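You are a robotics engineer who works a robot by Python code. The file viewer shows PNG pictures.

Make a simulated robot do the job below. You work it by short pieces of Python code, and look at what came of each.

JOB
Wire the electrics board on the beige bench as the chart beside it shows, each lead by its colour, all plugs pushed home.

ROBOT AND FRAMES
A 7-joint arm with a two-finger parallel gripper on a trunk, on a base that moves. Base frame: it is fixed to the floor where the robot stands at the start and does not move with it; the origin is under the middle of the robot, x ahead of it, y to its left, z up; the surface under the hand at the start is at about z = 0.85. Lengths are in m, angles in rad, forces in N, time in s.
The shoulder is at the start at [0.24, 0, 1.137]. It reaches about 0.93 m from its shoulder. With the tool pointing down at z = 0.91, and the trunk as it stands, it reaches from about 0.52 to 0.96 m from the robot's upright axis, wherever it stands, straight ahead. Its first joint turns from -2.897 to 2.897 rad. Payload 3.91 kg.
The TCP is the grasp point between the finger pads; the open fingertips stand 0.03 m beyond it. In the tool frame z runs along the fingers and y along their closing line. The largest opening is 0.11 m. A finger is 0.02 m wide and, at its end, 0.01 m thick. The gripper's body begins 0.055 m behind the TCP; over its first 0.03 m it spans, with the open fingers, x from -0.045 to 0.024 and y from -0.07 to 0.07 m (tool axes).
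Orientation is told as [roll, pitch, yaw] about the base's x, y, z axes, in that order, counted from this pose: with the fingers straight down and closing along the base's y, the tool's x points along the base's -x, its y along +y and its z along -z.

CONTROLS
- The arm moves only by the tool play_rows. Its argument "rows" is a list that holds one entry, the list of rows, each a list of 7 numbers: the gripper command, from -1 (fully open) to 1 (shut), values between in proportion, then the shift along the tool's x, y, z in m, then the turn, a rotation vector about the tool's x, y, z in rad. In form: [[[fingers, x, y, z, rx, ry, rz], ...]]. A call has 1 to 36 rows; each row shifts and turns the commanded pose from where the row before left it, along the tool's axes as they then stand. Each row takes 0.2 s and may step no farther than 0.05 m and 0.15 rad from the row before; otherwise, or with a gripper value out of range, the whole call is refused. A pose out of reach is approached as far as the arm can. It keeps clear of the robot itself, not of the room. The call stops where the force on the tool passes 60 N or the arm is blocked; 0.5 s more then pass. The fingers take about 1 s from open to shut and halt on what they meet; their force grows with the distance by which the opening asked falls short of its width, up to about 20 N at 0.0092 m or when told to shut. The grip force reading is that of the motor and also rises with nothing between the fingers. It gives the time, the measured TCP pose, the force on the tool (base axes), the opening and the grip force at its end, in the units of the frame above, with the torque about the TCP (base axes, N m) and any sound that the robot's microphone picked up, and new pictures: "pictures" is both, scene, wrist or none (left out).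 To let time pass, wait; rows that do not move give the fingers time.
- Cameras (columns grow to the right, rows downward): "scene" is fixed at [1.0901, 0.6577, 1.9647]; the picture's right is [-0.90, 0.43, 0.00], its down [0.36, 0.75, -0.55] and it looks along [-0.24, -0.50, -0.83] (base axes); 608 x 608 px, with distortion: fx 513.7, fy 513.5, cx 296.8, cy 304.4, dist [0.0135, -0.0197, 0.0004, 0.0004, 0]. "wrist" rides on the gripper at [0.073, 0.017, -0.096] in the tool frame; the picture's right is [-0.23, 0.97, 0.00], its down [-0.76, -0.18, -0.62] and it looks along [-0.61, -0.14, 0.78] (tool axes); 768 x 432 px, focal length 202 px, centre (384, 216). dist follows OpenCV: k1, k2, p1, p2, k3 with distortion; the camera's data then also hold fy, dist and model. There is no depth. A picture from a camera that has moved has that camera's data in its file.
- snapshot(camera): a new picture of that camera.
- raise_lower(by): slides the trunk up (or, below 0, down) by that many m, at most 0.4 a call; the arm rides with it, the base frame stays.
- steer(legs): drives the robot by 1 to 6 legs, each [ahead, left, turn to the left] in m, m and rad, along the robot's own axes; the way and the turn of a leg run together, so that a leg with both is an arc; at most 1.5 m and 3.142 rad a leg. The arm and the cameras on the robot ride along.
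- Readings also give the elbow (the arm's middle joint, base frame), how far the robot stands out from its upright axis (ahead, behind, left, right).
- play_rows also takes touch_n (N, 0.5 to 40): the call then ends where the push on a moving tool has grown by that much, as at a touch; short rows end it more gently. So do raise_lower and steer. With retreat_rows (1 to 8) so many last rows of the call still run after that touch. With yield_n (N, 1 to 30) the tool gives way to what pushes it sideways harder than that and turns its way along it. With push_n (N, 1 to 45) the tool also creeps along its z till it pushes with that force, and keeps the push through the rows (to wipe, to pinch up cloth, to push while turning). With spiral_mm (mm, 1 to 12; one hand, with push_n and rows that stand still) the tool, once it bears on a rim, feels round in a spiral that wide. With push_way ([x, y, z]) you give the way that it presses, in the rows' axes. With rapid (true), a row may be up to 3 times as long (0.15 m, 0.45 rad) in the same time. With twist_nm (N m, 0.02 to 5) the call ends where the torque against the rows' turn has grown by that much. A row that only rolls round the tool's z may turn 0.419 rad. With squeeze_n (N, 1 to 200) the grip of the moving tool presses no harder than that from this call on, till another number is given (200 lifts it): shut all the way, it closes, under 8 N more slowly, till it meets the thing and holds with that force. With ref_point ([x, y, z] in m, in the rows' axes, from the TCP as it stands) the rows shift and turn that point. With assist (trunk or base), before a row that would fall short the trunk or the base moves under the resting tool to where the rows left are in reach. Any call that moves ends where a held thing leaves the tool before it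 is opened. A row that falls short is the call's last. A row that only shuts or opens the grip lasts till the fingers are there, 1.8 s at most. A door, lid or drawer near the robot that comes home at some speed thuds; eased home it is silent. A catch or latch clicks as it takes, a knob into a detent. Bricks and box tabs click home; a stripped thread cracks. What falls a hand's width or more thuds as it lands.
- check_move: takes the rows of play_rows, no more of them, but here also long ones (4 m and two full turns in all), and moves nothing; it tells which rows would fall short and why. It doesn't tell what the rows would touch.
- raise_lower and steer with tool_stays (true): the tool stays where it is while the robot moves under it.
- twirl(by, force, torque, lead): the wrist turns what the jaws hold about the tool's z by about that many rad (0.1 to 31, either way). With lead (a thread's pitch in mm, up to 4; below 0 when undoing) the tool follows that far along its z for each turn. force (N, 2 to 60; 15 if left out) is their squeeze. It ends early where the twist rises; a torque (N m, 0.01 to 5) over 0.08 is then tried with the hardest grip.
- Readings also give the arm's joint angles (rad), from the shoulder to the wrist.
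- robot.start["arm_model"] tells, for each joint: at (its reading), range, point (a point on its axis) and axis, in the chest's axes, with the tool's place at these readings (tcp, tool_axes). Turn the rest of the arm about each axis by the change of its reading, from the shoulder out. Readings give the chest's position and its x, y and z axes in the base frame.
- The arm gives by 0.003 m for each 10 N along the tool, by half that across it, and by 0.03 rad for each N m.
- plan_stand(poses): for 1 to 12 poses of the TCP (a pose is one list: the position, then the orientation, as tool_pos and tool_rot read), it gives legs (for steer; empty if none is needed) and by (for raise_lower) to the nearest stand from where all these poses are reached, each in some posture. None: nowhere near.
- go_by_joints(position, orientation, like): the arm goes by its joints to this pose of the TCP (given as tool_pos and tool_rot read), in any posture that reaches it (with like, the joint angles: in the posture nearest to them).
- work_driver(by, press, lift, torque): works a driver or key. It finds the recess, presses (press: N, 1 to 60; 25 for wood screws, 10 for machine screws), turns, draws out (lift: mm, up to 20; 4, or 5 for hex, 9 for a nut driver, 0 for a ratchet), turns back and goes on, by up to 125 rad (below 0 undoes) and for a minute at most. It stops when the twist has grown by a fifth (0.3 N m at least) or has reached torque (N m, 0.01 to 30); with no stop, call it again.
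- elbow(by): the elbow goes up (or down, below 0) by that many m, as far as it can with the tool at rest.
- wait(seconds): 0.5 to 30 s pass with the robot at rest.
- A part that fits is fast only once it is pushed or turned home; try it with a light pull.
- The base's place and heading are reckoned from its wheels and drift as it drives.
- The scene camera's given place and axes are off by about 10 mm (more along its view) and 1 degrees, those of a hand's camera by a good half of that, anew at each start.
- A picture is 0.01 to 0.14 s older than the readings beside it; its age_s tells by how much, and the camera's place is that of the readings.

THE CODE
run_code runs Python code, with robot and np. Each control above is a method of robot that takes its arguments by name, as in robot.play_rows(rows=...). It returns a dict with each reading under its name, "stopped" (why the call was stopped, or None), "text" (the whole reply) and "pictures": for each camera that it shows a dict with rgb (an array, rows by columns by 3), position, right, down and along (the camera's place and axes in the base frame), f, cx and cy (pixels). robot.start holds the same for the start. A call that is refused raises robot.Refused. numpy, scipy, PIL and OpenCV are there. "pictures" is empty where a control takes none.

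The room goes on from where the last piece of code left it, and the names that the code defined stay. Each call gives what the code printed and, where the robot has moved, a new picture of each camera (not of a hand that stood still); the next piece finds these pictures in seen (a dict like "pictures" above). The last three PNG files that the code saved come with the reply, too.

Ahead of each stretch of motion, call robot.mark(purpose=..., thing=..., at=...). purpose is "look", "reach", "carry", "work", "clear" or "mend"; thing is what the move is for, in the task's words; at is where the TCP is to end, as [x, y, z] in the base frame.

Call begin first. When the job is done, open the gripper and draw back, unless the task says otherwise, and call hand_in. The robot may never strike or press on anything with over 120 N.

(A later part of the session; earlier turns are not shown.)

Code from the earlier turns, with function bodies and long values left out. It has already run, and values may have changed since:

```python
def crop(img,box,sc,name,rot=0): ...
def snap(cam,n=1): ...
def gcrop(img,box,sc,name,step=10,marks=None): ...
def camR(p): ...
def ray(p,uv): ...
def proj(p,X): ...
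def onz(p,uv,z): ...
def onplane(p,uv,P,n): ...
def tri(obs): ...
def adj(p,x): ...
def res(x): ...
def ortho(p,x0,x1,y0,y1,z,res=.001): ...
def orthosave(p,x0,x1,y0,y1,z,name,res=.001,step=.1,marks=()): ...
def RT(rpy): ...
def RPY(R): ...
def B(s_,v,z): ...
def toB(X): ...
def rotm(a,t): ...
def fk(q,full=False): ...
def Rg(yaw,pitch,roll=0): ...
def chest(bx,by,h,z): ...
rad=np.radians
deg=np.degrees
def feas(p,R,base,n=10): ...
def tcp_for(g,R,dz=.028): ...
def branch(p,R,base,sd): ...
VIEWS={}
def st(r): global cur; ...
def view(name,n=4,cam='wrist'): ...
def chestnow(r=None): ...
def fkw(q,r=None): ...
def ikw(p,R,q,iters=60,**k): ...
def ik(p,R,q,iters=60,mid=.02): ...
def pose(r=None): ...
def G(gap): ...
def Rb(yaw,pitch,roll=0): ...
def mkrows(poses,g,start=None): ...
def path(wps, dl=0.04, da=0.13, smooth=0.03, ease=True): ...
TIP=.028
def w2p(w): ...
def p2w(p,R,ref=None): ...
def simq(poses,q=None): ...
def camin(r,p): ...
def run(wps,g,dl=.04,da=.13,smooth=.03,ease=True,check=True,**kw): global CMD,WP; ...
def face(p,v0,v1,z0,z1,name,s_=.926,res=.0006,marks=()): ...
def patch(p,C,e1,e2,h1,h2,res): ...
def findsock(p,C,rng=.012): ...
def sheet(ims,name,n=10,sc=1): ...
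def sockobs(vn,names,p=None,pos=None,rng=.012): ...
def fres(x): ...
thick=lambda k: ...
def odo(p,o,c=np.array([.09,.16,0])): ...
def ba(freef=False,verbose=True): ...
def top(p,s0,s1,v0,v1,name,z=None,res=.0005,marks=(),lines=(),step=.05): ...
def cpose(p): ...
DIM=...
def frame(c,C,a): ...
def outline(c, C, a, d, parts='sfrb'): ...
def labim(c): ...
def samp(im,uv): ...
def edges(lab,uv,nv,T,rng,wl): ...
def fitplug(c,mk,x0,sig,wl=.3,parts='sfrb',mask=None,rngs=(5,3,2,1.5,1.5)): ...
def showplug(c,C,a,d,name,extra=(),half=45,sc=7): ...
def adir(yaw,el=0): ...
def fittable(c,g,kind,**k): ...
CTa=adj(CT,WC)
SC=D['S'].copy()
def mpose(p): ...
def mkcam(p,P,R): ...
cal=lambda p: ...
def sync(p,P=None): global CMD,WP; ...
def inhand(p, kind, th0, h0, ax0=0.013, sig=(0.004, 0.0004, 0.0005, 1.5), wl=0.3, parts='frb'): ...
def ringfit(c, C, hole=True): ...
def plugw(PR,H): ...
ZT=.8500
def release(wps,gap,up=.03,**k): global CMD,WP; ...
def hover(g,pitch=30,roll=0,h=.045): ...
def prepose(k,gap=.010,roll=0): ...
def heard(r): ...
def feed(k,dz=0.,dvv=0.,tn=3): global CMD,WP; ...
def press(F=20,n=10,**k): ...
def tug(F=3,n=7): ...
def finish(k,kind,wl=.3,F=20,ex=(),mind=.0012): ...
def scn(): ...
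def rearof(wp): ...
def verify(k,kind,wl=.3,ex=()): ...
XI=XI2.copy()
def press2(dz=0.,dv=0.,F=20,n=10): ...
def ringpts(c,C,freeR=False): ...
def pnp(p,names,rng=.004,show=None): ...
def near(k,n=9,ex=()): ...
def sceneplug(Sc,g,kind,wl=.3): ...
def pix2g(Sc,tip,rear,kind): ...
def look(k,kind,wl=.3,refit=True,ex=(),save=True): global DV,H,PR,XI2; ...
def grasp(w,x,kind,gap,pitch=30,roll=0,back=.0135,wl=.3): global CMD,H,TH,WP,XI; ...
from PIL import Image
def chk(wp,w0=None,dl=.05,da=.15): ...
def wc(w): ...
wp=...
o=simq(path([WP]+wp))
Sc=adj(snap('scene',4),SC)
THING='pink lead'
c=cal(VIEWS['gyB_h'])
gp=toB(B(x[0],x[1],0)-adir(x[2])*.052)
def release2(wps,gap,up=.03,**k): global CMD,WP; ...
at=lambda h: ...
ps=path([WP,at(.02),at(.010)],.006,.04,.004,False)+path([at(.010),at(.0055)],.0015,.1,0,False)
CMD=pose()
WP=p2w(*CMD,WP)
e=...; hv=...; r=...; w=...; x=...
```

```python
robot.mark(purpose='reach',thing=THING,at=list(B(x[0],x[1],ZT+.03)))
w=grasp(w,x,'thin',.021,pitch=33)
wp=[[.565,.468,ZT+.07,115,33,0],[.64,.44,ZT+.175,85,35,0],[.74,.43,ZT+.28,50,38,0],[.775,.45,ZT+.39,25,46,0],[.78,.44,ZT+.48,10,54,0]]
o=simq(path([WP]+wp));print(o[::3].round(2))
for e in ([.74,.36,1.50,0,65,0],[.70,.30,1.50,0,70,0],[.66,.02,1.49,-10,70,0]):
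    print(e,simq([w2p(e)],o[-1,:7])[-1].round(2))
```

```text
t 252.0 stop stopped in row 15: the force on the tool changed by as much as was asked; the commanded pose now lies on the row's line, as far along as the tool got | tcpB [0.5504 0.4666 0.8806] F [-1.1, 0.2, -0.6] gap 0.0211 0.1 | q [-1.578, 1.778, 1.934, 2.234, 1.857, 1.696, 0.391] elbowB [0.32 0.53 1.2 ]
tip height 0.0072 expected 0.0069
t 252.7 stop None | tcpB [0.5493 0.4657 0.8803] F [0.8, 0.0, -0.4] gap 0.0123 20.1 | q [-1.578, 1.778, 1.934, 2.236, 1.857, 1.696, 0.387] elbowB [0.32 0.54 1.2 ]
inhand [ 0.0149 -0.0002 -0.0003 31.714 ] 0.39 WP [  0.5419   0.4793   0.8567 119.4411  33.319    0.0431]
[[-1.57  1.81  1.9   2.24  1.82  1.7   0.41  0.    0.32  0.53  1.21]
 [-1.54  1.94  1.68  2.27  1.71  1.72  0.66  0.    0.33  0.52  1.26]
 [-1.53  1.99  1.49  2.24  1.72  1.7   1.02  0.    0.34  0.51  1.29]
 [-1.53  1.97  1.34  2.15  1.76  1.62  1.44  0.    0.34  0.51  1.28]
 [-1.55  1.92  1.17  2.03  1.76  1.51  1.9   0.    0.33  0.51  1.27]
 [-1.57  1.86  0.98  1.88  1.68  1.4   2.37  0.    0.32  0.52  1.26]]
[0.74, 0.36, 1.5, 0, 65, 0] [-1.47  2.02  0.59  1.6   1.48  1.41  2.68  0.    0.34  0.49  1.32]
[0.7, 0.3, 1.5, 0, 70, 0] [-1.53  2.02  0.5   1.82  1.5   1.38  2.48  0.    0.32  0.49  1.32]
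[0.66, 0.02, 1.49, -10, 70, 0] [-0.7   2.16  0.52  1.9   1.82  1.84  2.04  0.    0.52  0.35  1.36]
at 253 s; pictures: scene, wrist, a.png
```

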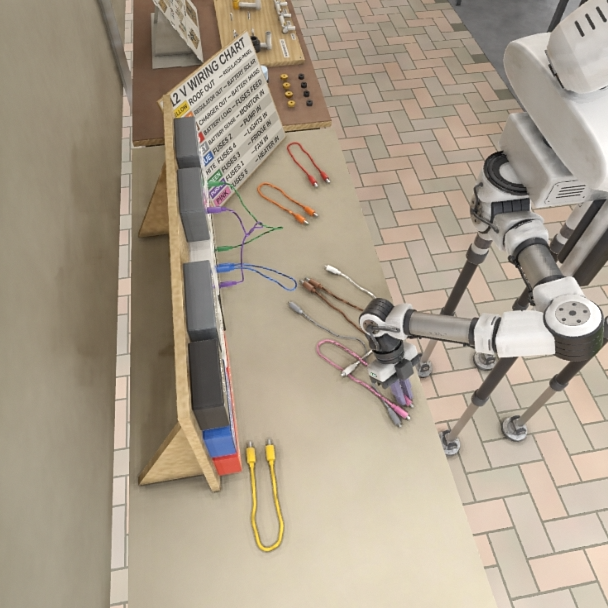

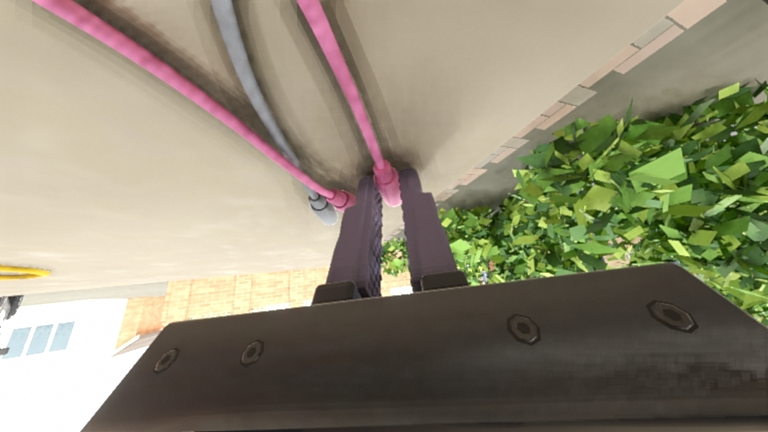

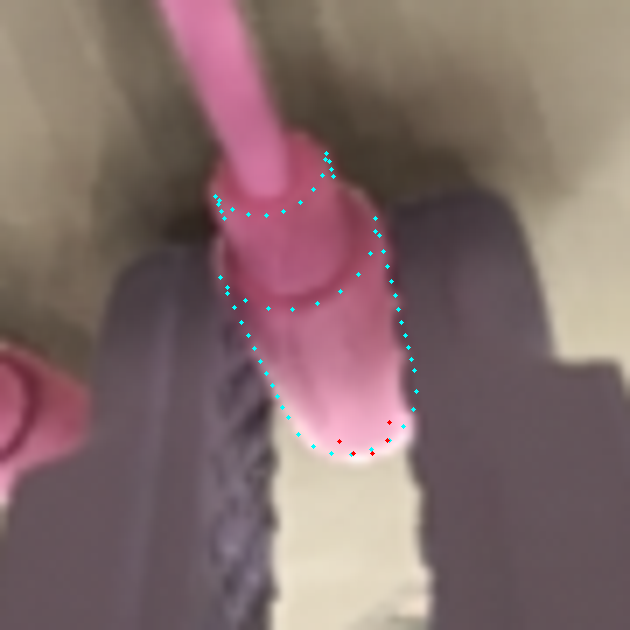

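```python
def inhand_t(p,kind,pitch,h0,ax0=.0135,wl=.3,ds=5):
    d=DIM[kind];c=dict(CTa);c['rgb']=p['rgb']
    def dirs(t):
        t=rad(t);return np.array([-np.cos(t),0,np.sin(t)]),np.array([-np.sin(t),0,-np.cos(t)])
    a0,u0=dirs(pitch)
    def mk(x):
        a,up=dirs(x[3]);return np.array([0,x[2],TIP])+a0*x[0]+u0*x[1],a,d
    x,e=fitplug(c,mk,[ax0,h0,0,pitch],np.array([.004,.00003,.0003,ds]),wl=wl,parts='frb')
    Hh=mk(x);a,up=dirs(x[3]);o=Hh[0]-np.array([0,0,TIP])
    return np.array([o@a,o@up,x[2],x[3]]),e,showplug(c,*Hh,None),Hh
w8=view('pk8',10)
X2,e,im,H2=inhand_t(w8,'thin',WP[4],-.0003);print(X2,e,XI)
X3,e3,im3,H3=inhand_t(w8,'thin',WP[4],-.0003,wl=.7);print(X3,e3)
sheet([im,im3],'a.png')
```

```text
[ 0.016  -0.0008 -0.0004 31.5748] 0.35280286068604044 [ 0.0149 -0.0002 -0.0003 31.714 ]
[ 0.0161 -0.0008 -0.0004 31.4502] 0.5087210551201897
at 253 s; pictures: a.png
```

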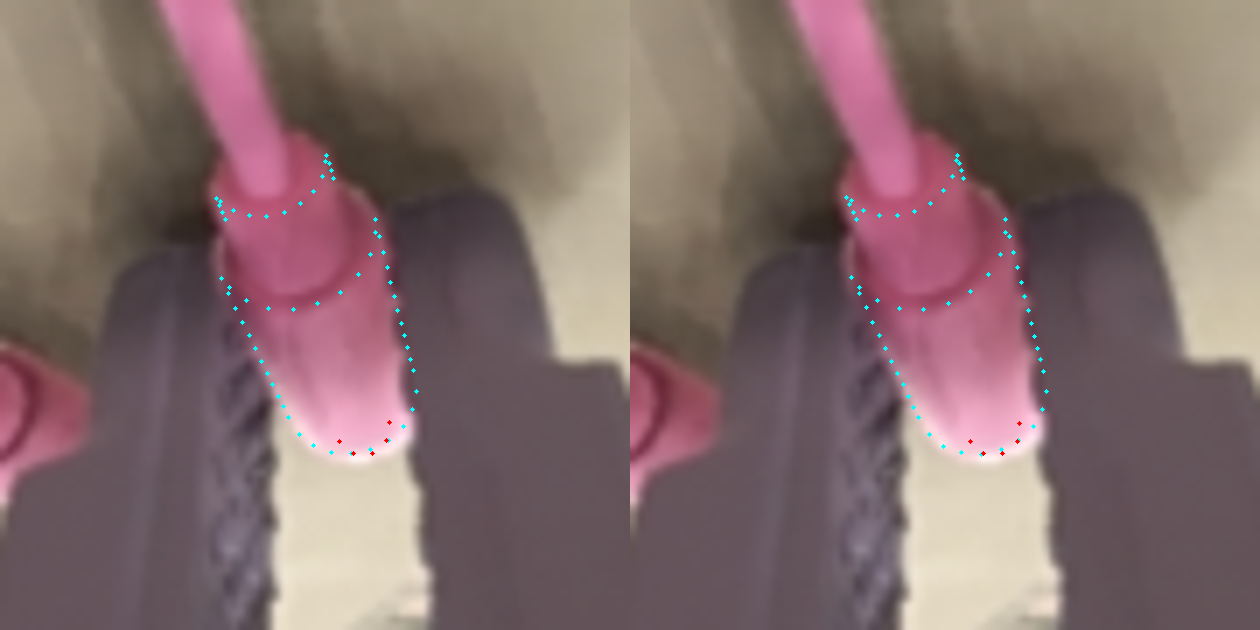

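```python
TH=32.2
robot.mark(purpose='carry',thing=THING,at=list(w2p(wp[-1])[0]))
r=run(wp,1,dl=.028,da=.12,smooth=.02)
Sc=adj(snap('scene',2),SC);gcrop(Sc['rgb'],(270,270,435,445),6,'a.png',10)
```

```text
t 257.4 stop None | tcpB [0.7603 0.4364 1.3467] F [-1.1, 0.6, -0.3] gap 0.0122 20.1 | q [-1.56, 1.861, 0.881, 1.787, 1.599, 1.339, 2.583] elbowB [0.32 0.52 1.26]
err mm [2.6 0.3 0.2] mrad [ 3. -4.  0.]
at 258 s; pictures: scene, wrist, a.png
```

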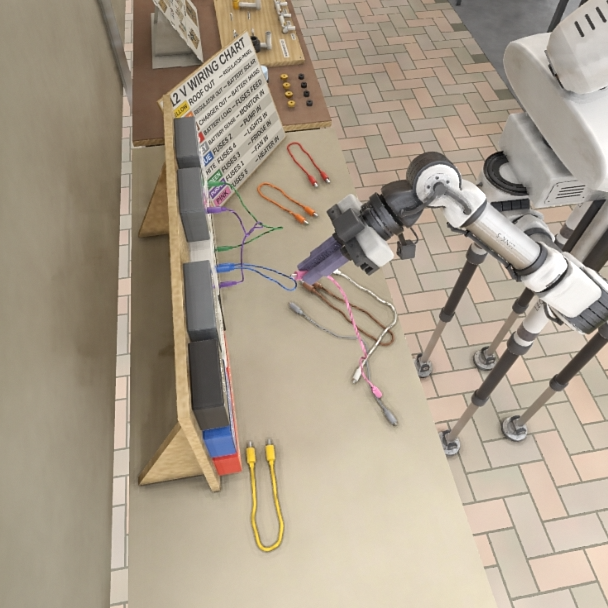

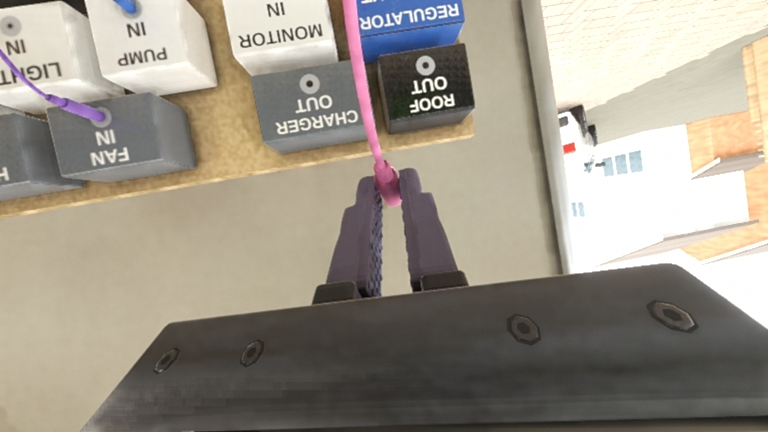

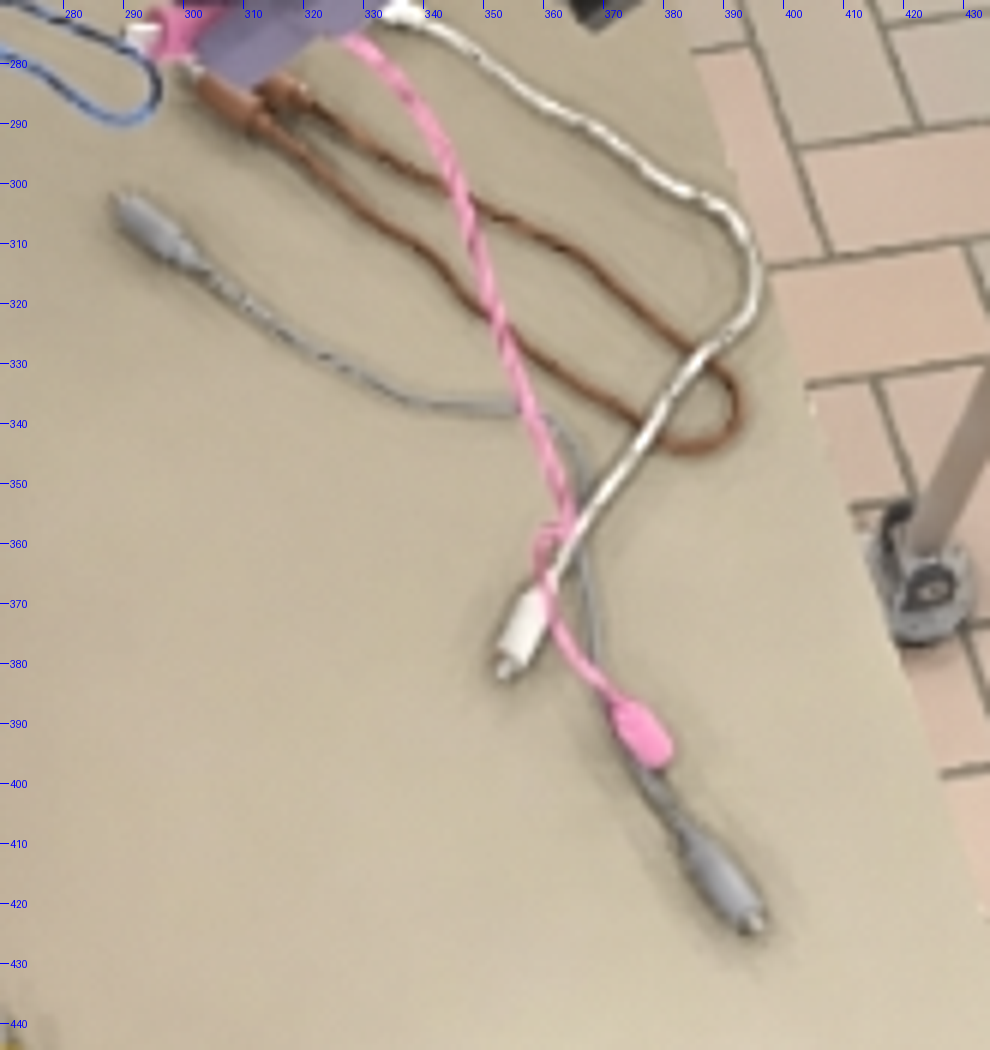

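```python
k='F5';RO=22;pre=prepose(k,roll=RO);print(pre)
wp1=[[.73,.41,1.435,6,62,0],[.67,.17,1.445,0,65,0],[.645,.02,1.44,0,65,0],[.64,-.02,1.42,0,63,0]]
wp2=[[.645,-.025,1.35,0,56,0],[.70,-.04,1.23,0,45,0],[.745,-.09,1.06,0,35,10],[.79,-.125,.935,0,TH,RO]]
o=simq(path([WP]+wp1+wp2+[[.86,pre[1],pre[2],0,TH,RO],pre]));print(o[::2].round(2));chk(wp1+wp2)
```

```text
[np.float64(0.8962613036943565), np.float64(-0.11942521894519573), np.float64(0.9094808765012328), 0, 32.2, 22]
[[-1.56  1.87  0.84  1.79  1.59  1.36  2.58  0.    0.32  0.52  1.26]
 [-1.58  1.9   0.68  1.76  1.53  1.4   2.62  0.    0.31  0.51  1.28]
 [-1.56  1.95  0.59  1.86  1.51  1.43  2.49  0.    0.31  0.5   1.29]
 [-1.52  2.01  0.53  1.95  1.5   1.46  2.33  0.    0.32  0.49  1.32]
 [-1.44  2.11  0.48  2.01  1.48  1.49  2.16  0.    0.34  0.47  1.35]
 [-1.14  2.16  0.48  2.02  1.59  1.71  1.98  0.    0.42  0.43  1.36]
 [-0.69  2.16  0.57  1.99  1.78  2.01  1.86  2.18  0.52  0.35  1.36]
 [-0.54  2.16  0.7   2.01  1.77  2.01  1.72 21.68  0.54  0.31  1.36]
 [-0.53  2.14  0.83  2.07  1.68  1.96  1.59  0.    0.55  0.31  1.35]
 [-0.52  2.06  0.99  2.1   1.69  1.85  1.56  0.    0.57  0.31  1.32]
 [-0.45  2.01  1.19  2.08  1.73  1.79  1.54  0.    0.59  0.29  1.3 ]
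 [-0.35  1.96  1.39  2.03  1.78  1.75  1.53  0.    0.61  0.26  1.28]
 [-0.22  1.9   1.58  1.92  1.84  1.72  1.54  0.    0.63  0.22  1.25]
 [-0.07  1.82  1.76  1.75  1.91  1.7   1.59  0.    0.64  0.17  1.22]
 [-0.    1.76  1.86  1.52  1.96  1.61  1.71  0.    0.64  0.15  1.19]
 [ 0.04  1.72  1.88  1.31  1.98  1.52  1.86  0.    0.64  0.13  1.18]]
23 would fall short: row 11, 12 (row 11: joint 2, 6 at its end (1 is at the shoulder); short by 0.018 m and 0.0 rad; another posture of the arm reaches the last pose; with assist the robot looks for a place from which the rows are in reach)
at 258 s; pictures: scene, wrist
```

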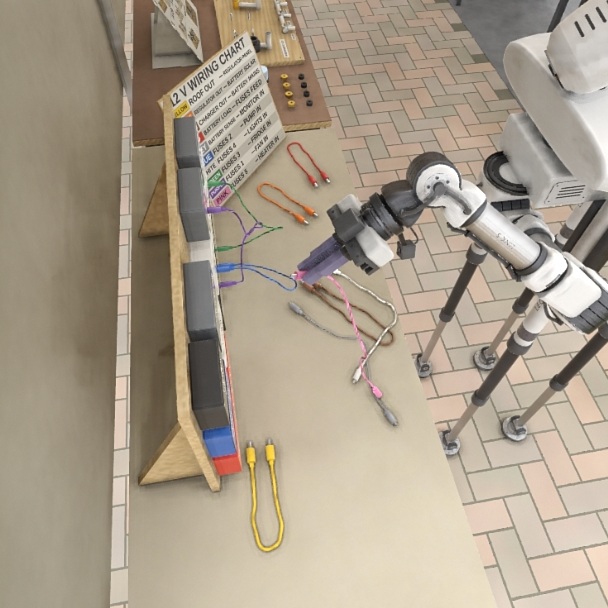

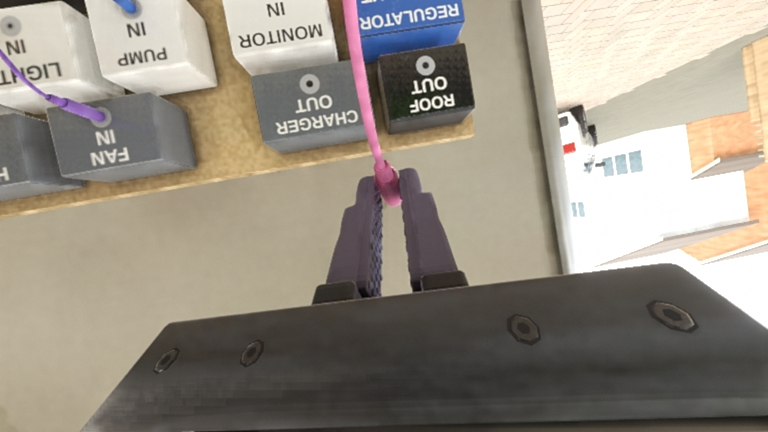

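```python
wp1=[[.73,.41,1.435,6,62,0],[.675,.17,1.445,-8,68,0],[.645,.0,1.44,-22,70,0],[.64,-.04,1.42,-22,68,0]]
wp2=[[.645,-.04,1.35,-18,58,0],[.70,-.045,1.23,-10,45,0],[.745,-.09,1.06,-3,35,10],[.79,-.125,.935,0,TH,RO]]
o=simq(path([WP]+wp1+wp2));print(o[:,7].max(),o[:,1].max(),o[:,5].max());chk(wp1+wp2)
if o[:,7].max()<1:
    robot.mark(purpose='carry',thing=THING,at=list(w2p(pre)[0]))
    r=run(wp1+wp2[:2],1,dl=.03,da=.1,smooth=.04)
    Sc=adj(snap('scene',2),SC);top(Sc,.45,.95,-.35,.55,'a.png',res=.0007)
```

```text
5.329890445423474e-13 2.1602912890167545 1.6828147522827035
23 every row is in reach
t 263.6 stop None | tcpB [ 0.6819 -0.0417  1.2509] F [-0.4, 0.3, -0.9] gap 0.0122 19.8 | q [-0.606, 2.021, 1.007, 2.128, 1.679, 1.681, 1.714] elbowB [0.57 0.33 1.31]
err mm [ 1.4 -0.1  1.1] mrad [ 0. -3.  1.]
at 264 s; pictures: scene, wrist, a.png
```

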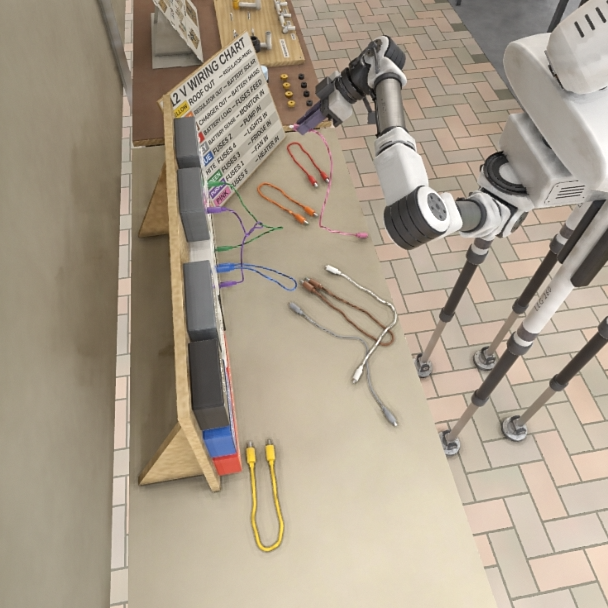

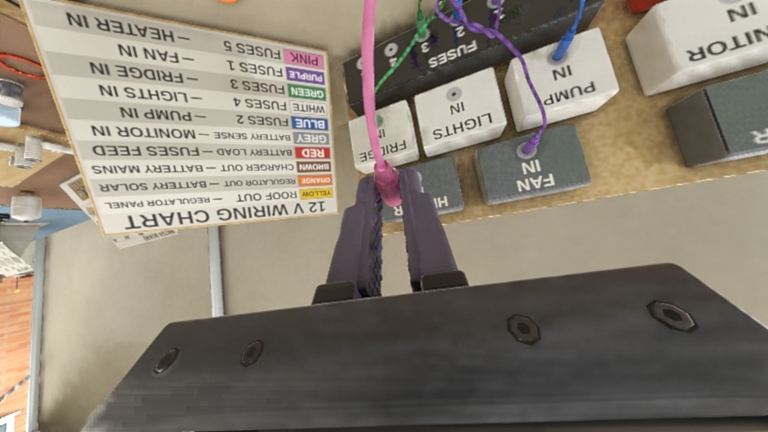

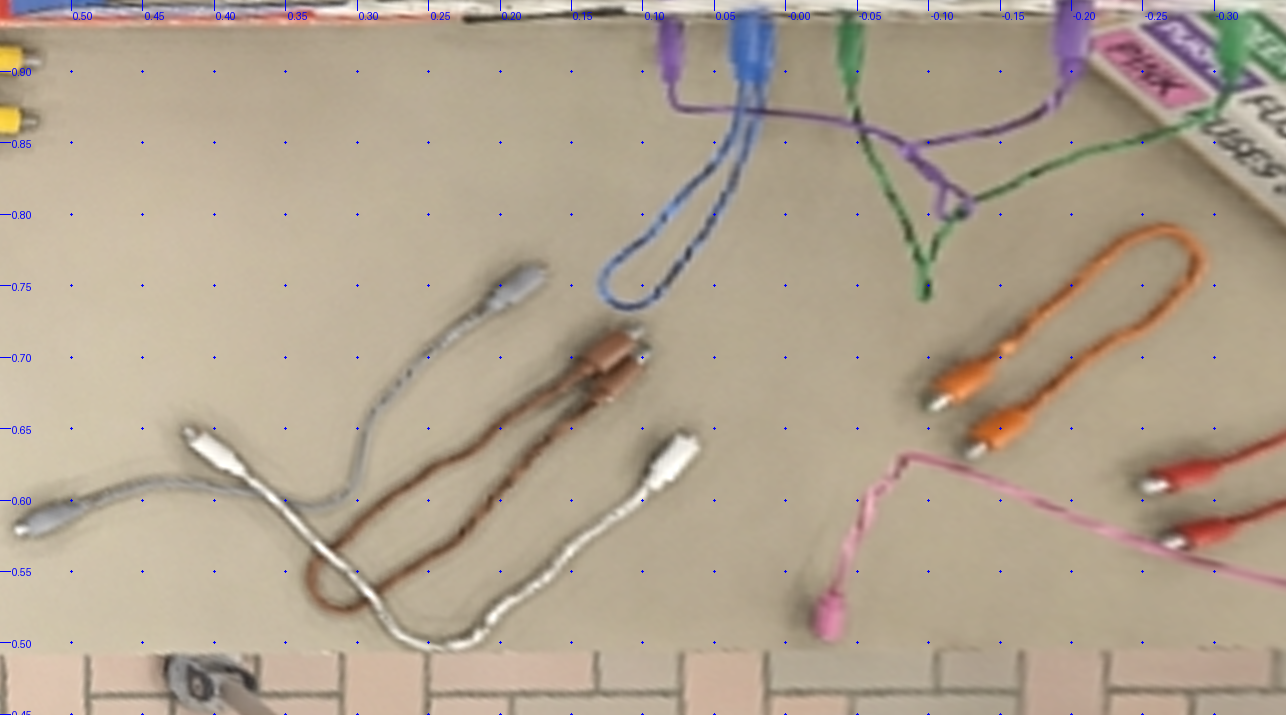

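```python
wp=[[.775,-.065,1.16,-5,40,3],[.815,-.125,1.04,0,34,14],[.83,-.128,.935,0,TH,RO],[.86,pre[1],pre[2],0,TH,RO]]
r=run(wp,1,dl=.028,da=.12,smooth=.025)
w=view('f5a');Sc=adj(snap('scene',2),SC);top(Sc,.45,.95,-.35,.3,'a.png',res=.0007)
```

```text
t 267.6 stop None | tcpB [ 0.8464 -0.1283  0.9325] F [-0.4, 0.4, -0.5] gap 0.0122 20.1 | q [-0.009, 1.71, 1.843, 1.454, 2.011, 1.593, 1.773] elbowB [0.65 0.15 1.18]
err mm [1.3 0.  1.1] mrad [-4. -0. -1.]
at 268 s; pictures: scene, wrist, a.png
```

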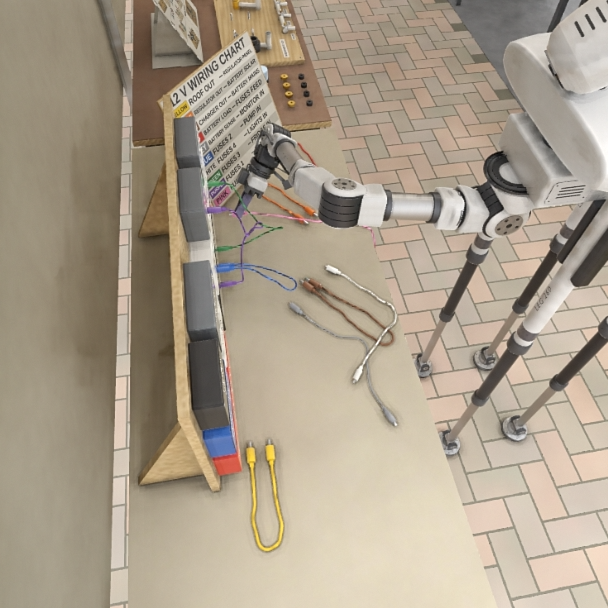

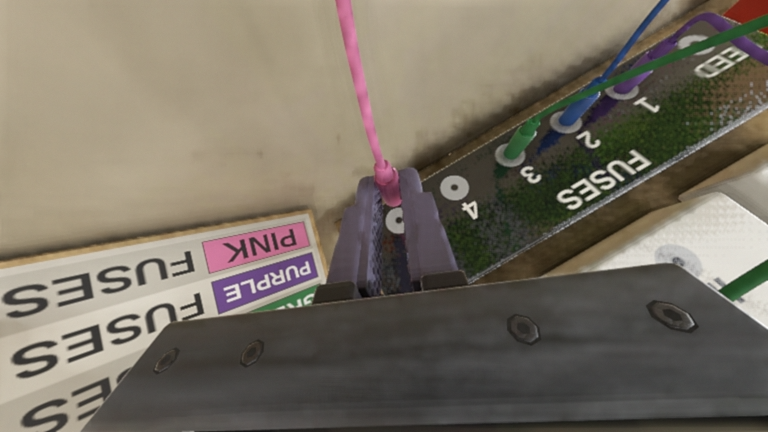

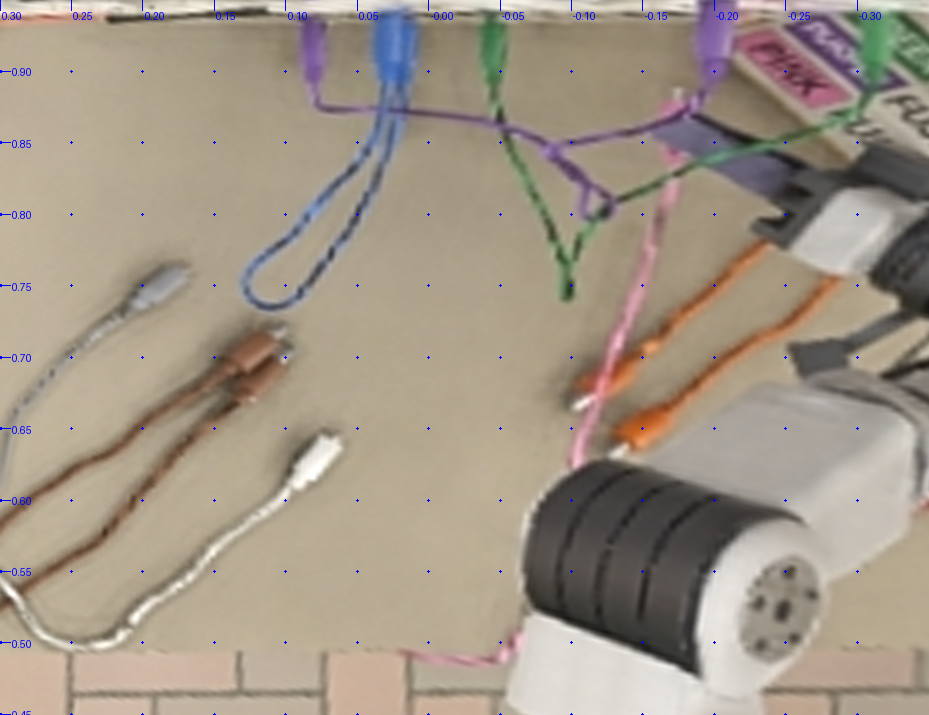

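```python
w=look(k,'thin')
Image.fromarray(Sc['rgb']).crop((300,170,440,300)).resize((1120,1040),Image.BICUBIC).save('b.png')
r=run([pre],1,dl=.012,smooth=0,touch_n=5)
w=look(k,'thin')
```

```text
pnp d mm [0.7 2.  0.2] mrad [0.7 1.1 1.4] {'F5': (39, 0.2), 'F4': (72, 0.1), 'F3': (51, 0.2), 'F2': (46, 0.1), 'LIGHTS': (36, 0.4), 'F1': (31, 0.3), 'FEED': (34, 0.2)}
inhand change [ 0.4  0.  -0.1 -2.4] 0.46 | tip-socket mm [-43.6   1.6   2.3] shoulder [-53.3   1.8   1.8] axis [ 0.9988 -0.0172  0.0462]
t 269.7 stop None | tcpB [ 0.8812 -0.1297  0.9306] F [0.0, 1.3, -0.5] gap 0.0122 20.0 | q [0.026, 1.677, 1.84, 1.309, 2.035, 1.552, 1.866] elbowB [0.65 0.14 1.17]
err mm [-0.1 -1.4 -0.8] mrad [-4. -0.  1.]
pnp d mm [ 0.4  0.8 -0.2] mrad [0.3 1.2 0.8] {'F5': (25, 0.2), 'F4': (72, 0.1), 'F3': (56, 0.2), 'F2': (47, 0.2), 'LIGHTS': (21, 0.5), 'F1': (41, 0.3)}
inhand change [-0.6  0.   0.1 -2.5] 0.58 | tip-socket mm [-10.4  -1.1  -0.8] shoulder [-20.1  -0.9  -1.3] axis [ 0.9987 -0.0174  0.0474]
at 270 s; pictures: scene, wrist, b.png, a.png
```

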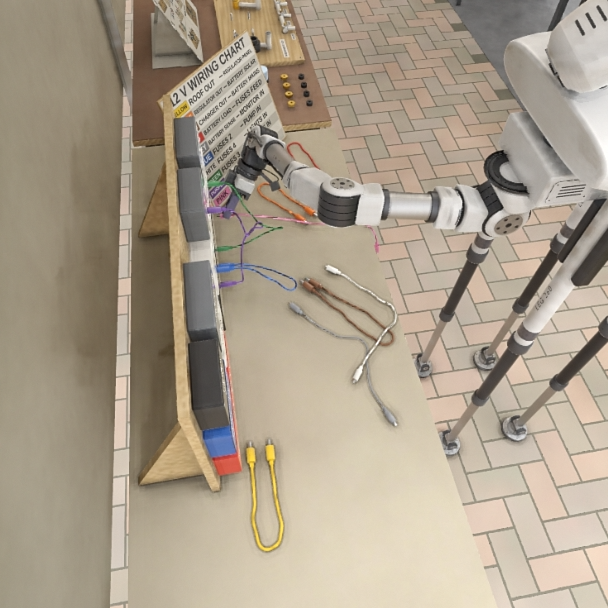

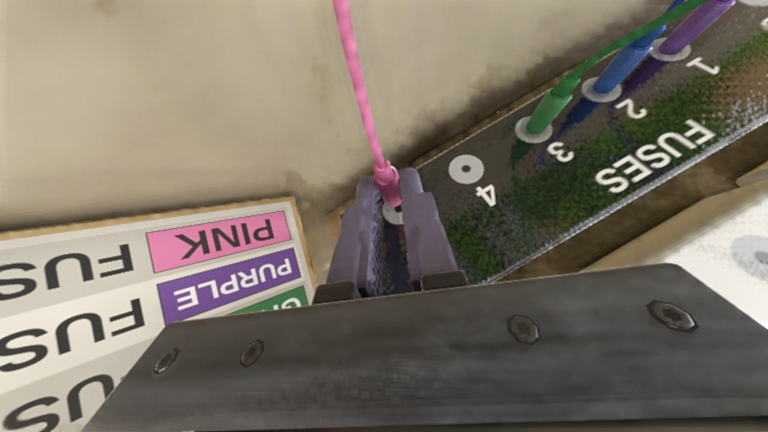

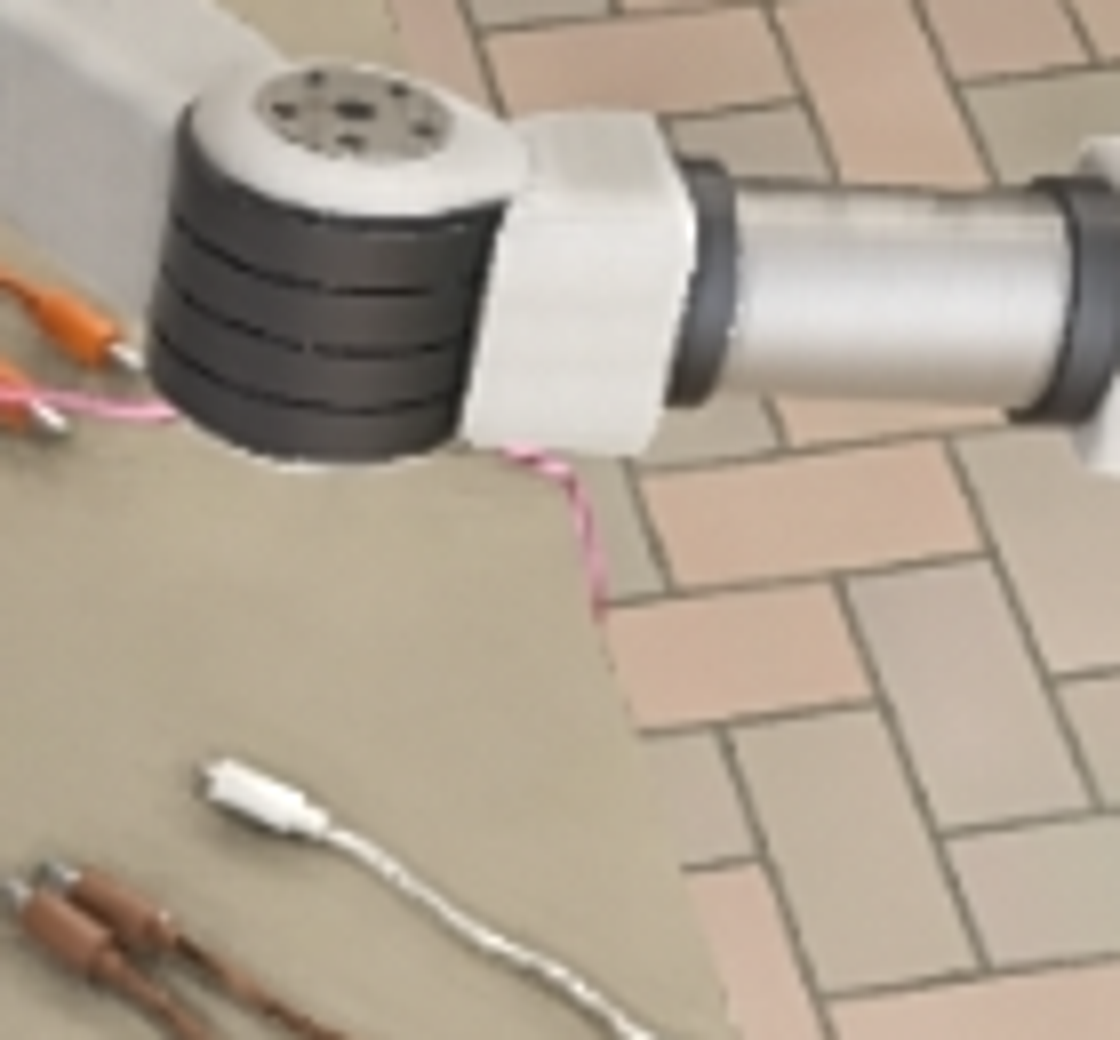

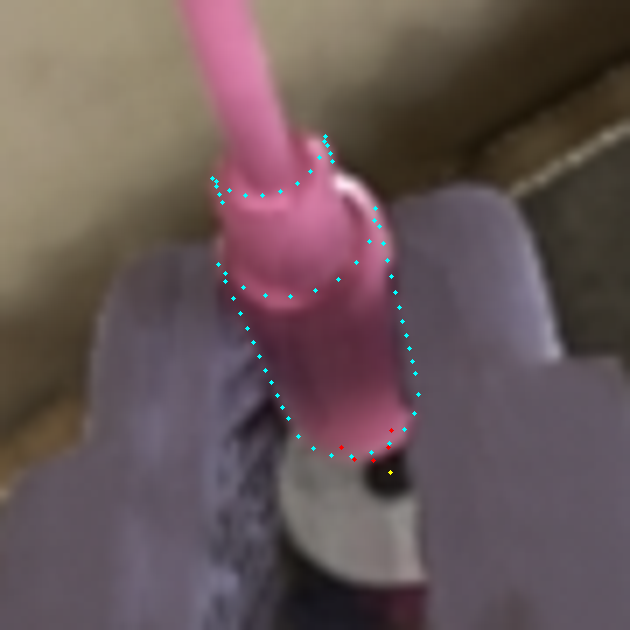

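```python
r=feed(k,dz=-.0004)
ok=finish(k,'thin',mind=.0005)
```

```text
t 272.6 stop stopped in row 10: the force on the tool changed by as much as was asked; the commanded pose now lies on the row's line, as far along as the tool got | tcpB [ 0.8919 -0.1306  0.9309] F [-1.1, -0.6, -2.3] gap 0.0122 20.0 | q [0.033, 1.676, 1.84, 1.267, 2.03, 1.536, 1.899] elbowB [0.65 0.13 1.17]
pnp d mm [0.5 0.9 0.4] mrad [ 0.1 -0.  -0.8] {'F5': (13, 0.3), 'F4': (71, 0.1), 'F3': (53, 0.2), 'F2': (46, 0.2), 'F1': (33, 0.2)}
inhand change [-0.3  0.   0.2 -2.6] 0.55 | tip-socket mm [ 0.8 -0.6  0.9] shoulder [-8.8 -0.4  0.5] axis [ 0.9987 -0.0191  0.0481]
t 274.9 stop None | tcpB [ 0.9013 -0.1292  0.9327] F [-20.5, 6.8, -3.9] gap 0.0123 19.9 | q [0.056, 1.669, 1.841, 1.197, 2.012, 1.527, 1.946] elbowB [0.65 0.13 1.16]
  press: F [-21.6   1.1  -3.9] heard snap []
pnp d mm [-0.5  0.5 -0.2] mrad [0.4 0.1 0.1] {'F4': (72, 0.1), 'F3': (54, 0.2), 'F2': (48, 0.3), 'F1': (36, 0.2)}
inhand change [-0.4  0.   0.2 -2.8] 0.52 | tip-socket mm [ 9.5 -0.6  0.9] shoulder [-0.2 -0.4  0.6] axis [ 0.9994 -0.0163  0.0317]
t 276.4 stop None | tcpB [ 0.899  -0.1295  0.9314] F [2.1, -2.7, -3.5] gap 0.0122 20.6 | q [0.042, 1.676, 1.847, 1.237, 2.032, 1.522, 1.918] elbowB [0.64 0.13 1.17]
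  pull: F [ 2.7 -2.  -3.5] heard None
pnp d mm [0.1 0.8 0.5] mrad [ 0.6  0.  -0.3] {'F4': (71, 0.1), 'F3': (51, 0.2), 'F2': (44, 0.2), 'F1': (34, 0.2)}
inhand change [-0.5  0.   0.2 -3.5] 0.46 | tip-socket mm [ 7.9 -0.6  1.4] shoulder [-1.7 -0.3  0.8] axis [ 0.9975 -0.029   0.0642]
F5 HOLDS
at 276 s; pictures: scene, wrist, a.png
```

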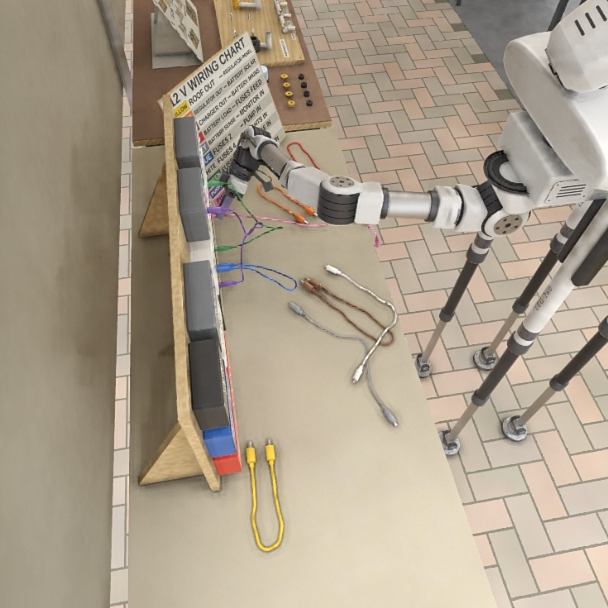

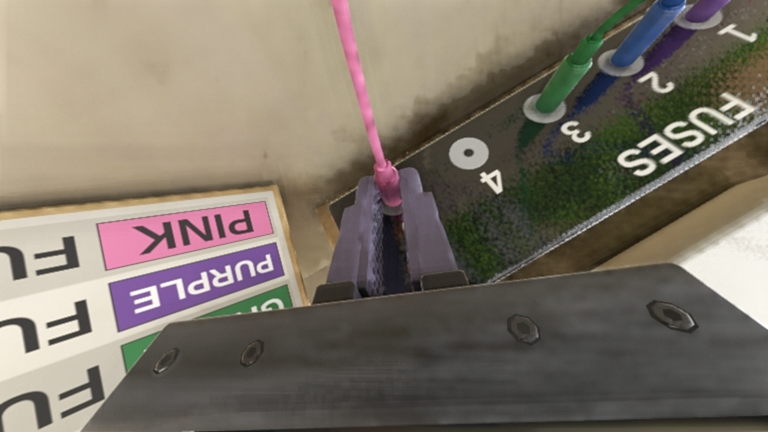

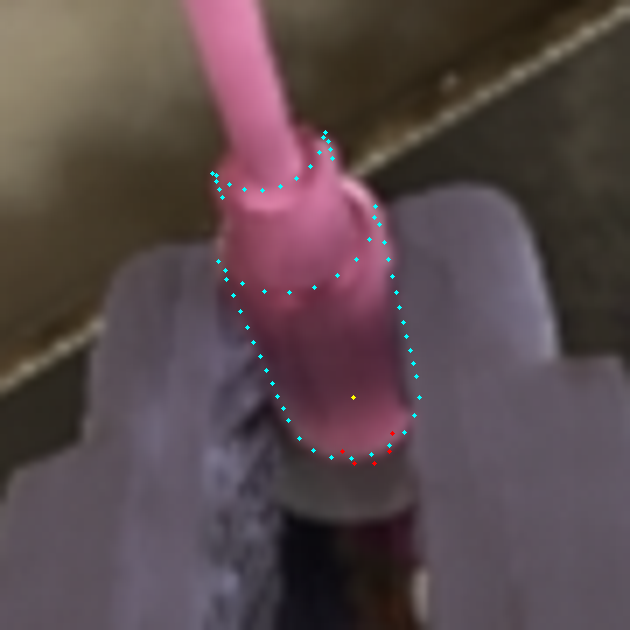

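```python
THING='white lead'
c=cal(VIEWS['gyB_l']);a=toB(onz(c,(157,222),ZT+.0065));b=toB(onz(c,(108,186),ZT+.0065));print(a,b)
g=(a[0],a[1],deg(np.arctan2(*(a-b)[1::-1])));x,e,im=fittable(c,g,'thin',wl=.7);print(x,e);sheet([im],'a.png')
g=tuple(x);hv=hover(g,26,0,.045)
mid=[[.83,-.14,.965,0,30,20],[.70,-.09,.98,-20,24,8],[.655,.02,.94,-45,24,0]]
o=simq(path([WP]+mid+[hv]));print(o[::2].round(2),o[-1].round(2));chk(mid+[hv])
gl=list(hv);gl[2]=ZT+.006;print(simq([w2p(gl)],o[-1,:7]).round(2))
```

```text
[0.6413 0.0642 0.8565] [0.6164 0.0846 0.8565]
[  0.6409   0.0641 -42.8341] 0.7204689207489399
[[ 0.03  1.7   1.83  1.29  2.01  1.55  1.89  0.    0.64  0.13  1.17]
 [ 0.01  1.77  1.76  1.48  1.92  1.66  1.77  0.    0.64  0.14  1.2 ]
 [-0.19  1.81  1.66  1.84  1.86  1.6   1.72  0.    0.64  0.21  1.22]
 [-0.4   1.79  1.55  2.14  1.81  1.51  1.77  0.    0.63  0.28  1.22]
 [-0.69  1.71  1.53  2.35  1.84  1.35  2.04  0.    0.59  0.38  1.19]
 [-0.98  1.63  1.58  2.48  1.84  1.2   2.35  0.    0.52  0.46  1.16]
 [-1.15  1.59  1.7   2.57  1.98  1.14  2.39  2.61  0.47  0.49  1.14]] [-1.15  1.59  1.7   2.57  1.98  1.14  2.39  2.61  0.47  0.49  1.14]
11 would fall short: row 11 (row 11: joint 4 at its end (1 is at the shoulder); short by 0.011 m and 0.017 rad; the last pose is in reach with the trunk moved by -0.1 m; with assist the robot looks for a place from which the rows are in reach)
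[[-1.14  1.54  1.84  2.55  2.12  1.1   2.37  0.    0.47  0.49  1.12]]
at 276 s; pictures: scene, wrist, a.png
```

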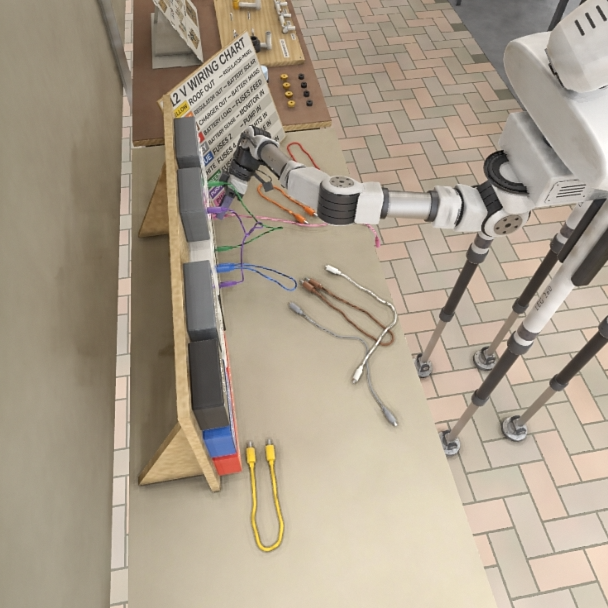

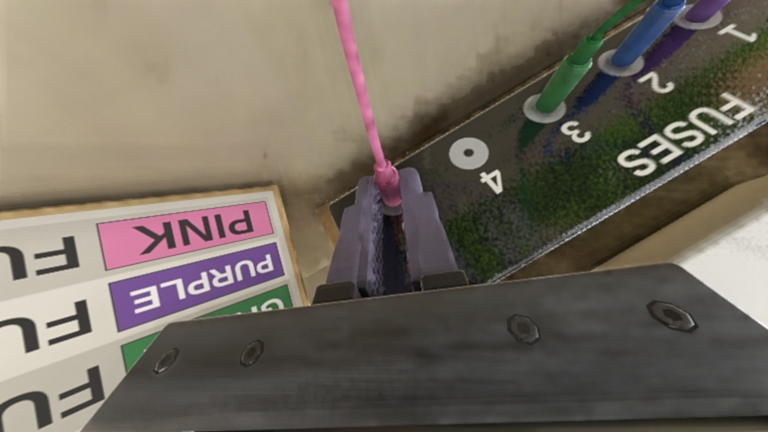

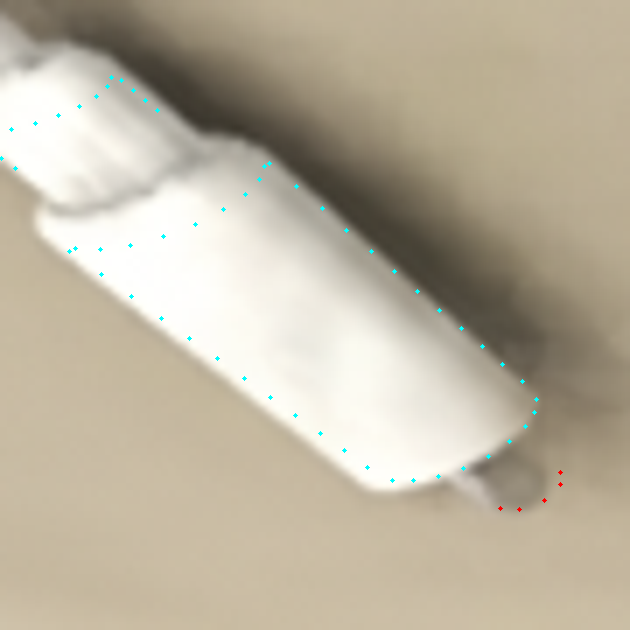

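```python
Sc=adj(snap('scene',8),SC);gcrop(Sc['rgb'],(335,350,385,400),14,'b.png',5)
g=pix2g(Sc,(353.3,382.3),(361,367.5),'thin');print(g)
hv=hover(g,28,0,.045)
mid=[[.83,-.14,.965,0,30,20],[.72,-.10,1.04,0,24,8],[.70,.12,1.05,20,14,0],[.67,.33,.97,45,22,0]]
o=simq(path([WP]+mid+[hv]));print(o[:,7].max(),o[-1].round(2));chk(mid+[hv])
gl=list(hv);gl[2]=ZT+.006;print(simq([w2p(gl)],o[-1,:7]).round(2))
```

```text
(np.float64(0.6427825854206813), np.float64(0.41259702029028816), np.float64(52.196268117211794))
4.2158956108142955e-13 [-1.65  1.68  1.74  2.45  2.12  1.46  1.36  0.    0.29  0.54  1.17]
17 every row is in reach
[[-1.63  1.64  1.86  2.43  2.23  1.43  1.33  0.    0.3   0.54  1.15]]
at 276 s; pictures: scene, wrist, b.png
```

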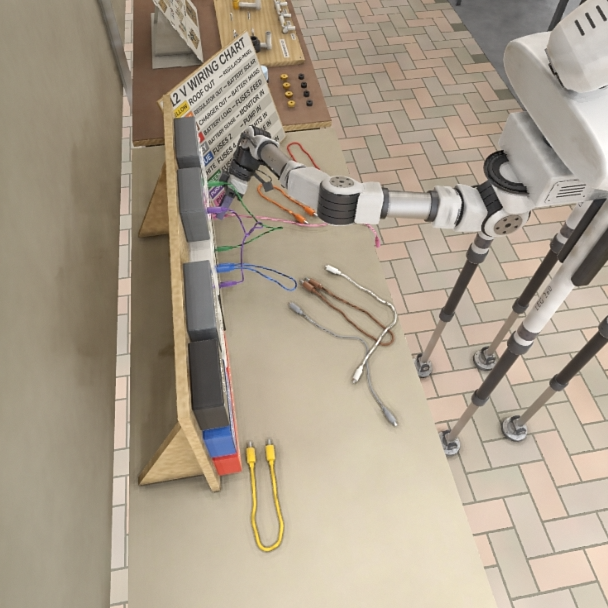

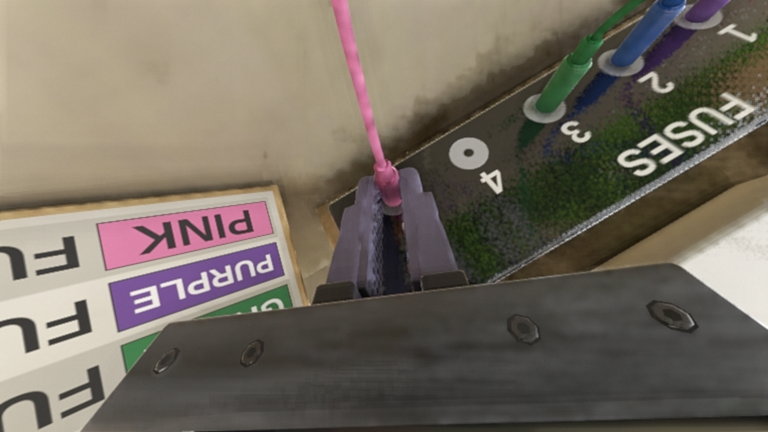

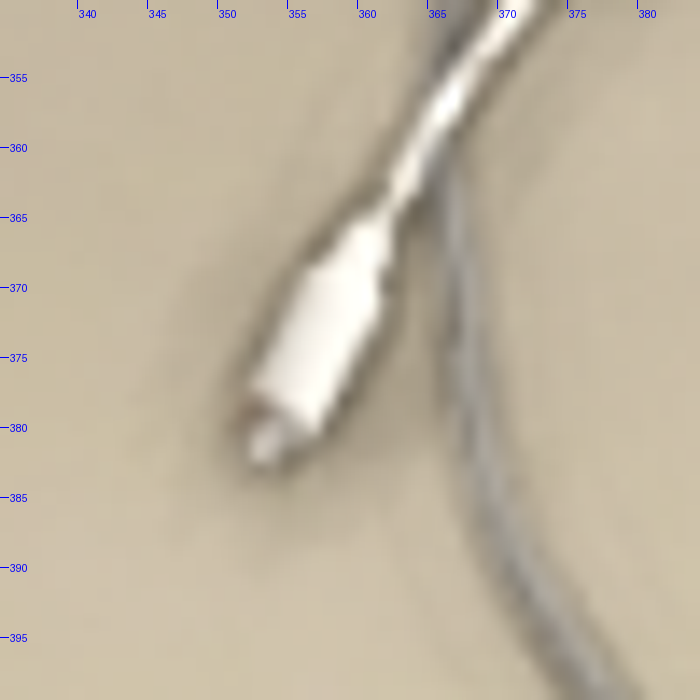

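```python
robot.mark(purpose='reach',thing=THING,at=list(w2p(hv)[0]))
r=release(mid+[hv],.021,up=.03,smooth=.03)
w=view('whB_h',6);x,e,im=fittable(cal(w),g,'thin',wl=.7);print(x,e);sheet([im],'b.png')
top(cal(w),.57,.70,.33,.47,'a.png',res=.00016,step=.01)
```

```text
t 281.8 stop None | tcpB [0.6216 0.3847 0.9199] F [0.0, -0.5, -0.5] gap 0.0214 0.0 | q [-1.67, 1.588, 1.707, 2.459, 2.149, 1.55, 1.396] elbowB [0.29 0.54 1.14]
err mm [-2.7 -4.1  0.2]
[ 0.6442  0.4101 52.6191] 0.5410470192623977
at 282 s; pictures: scene, wrist, b.png, a.png
```

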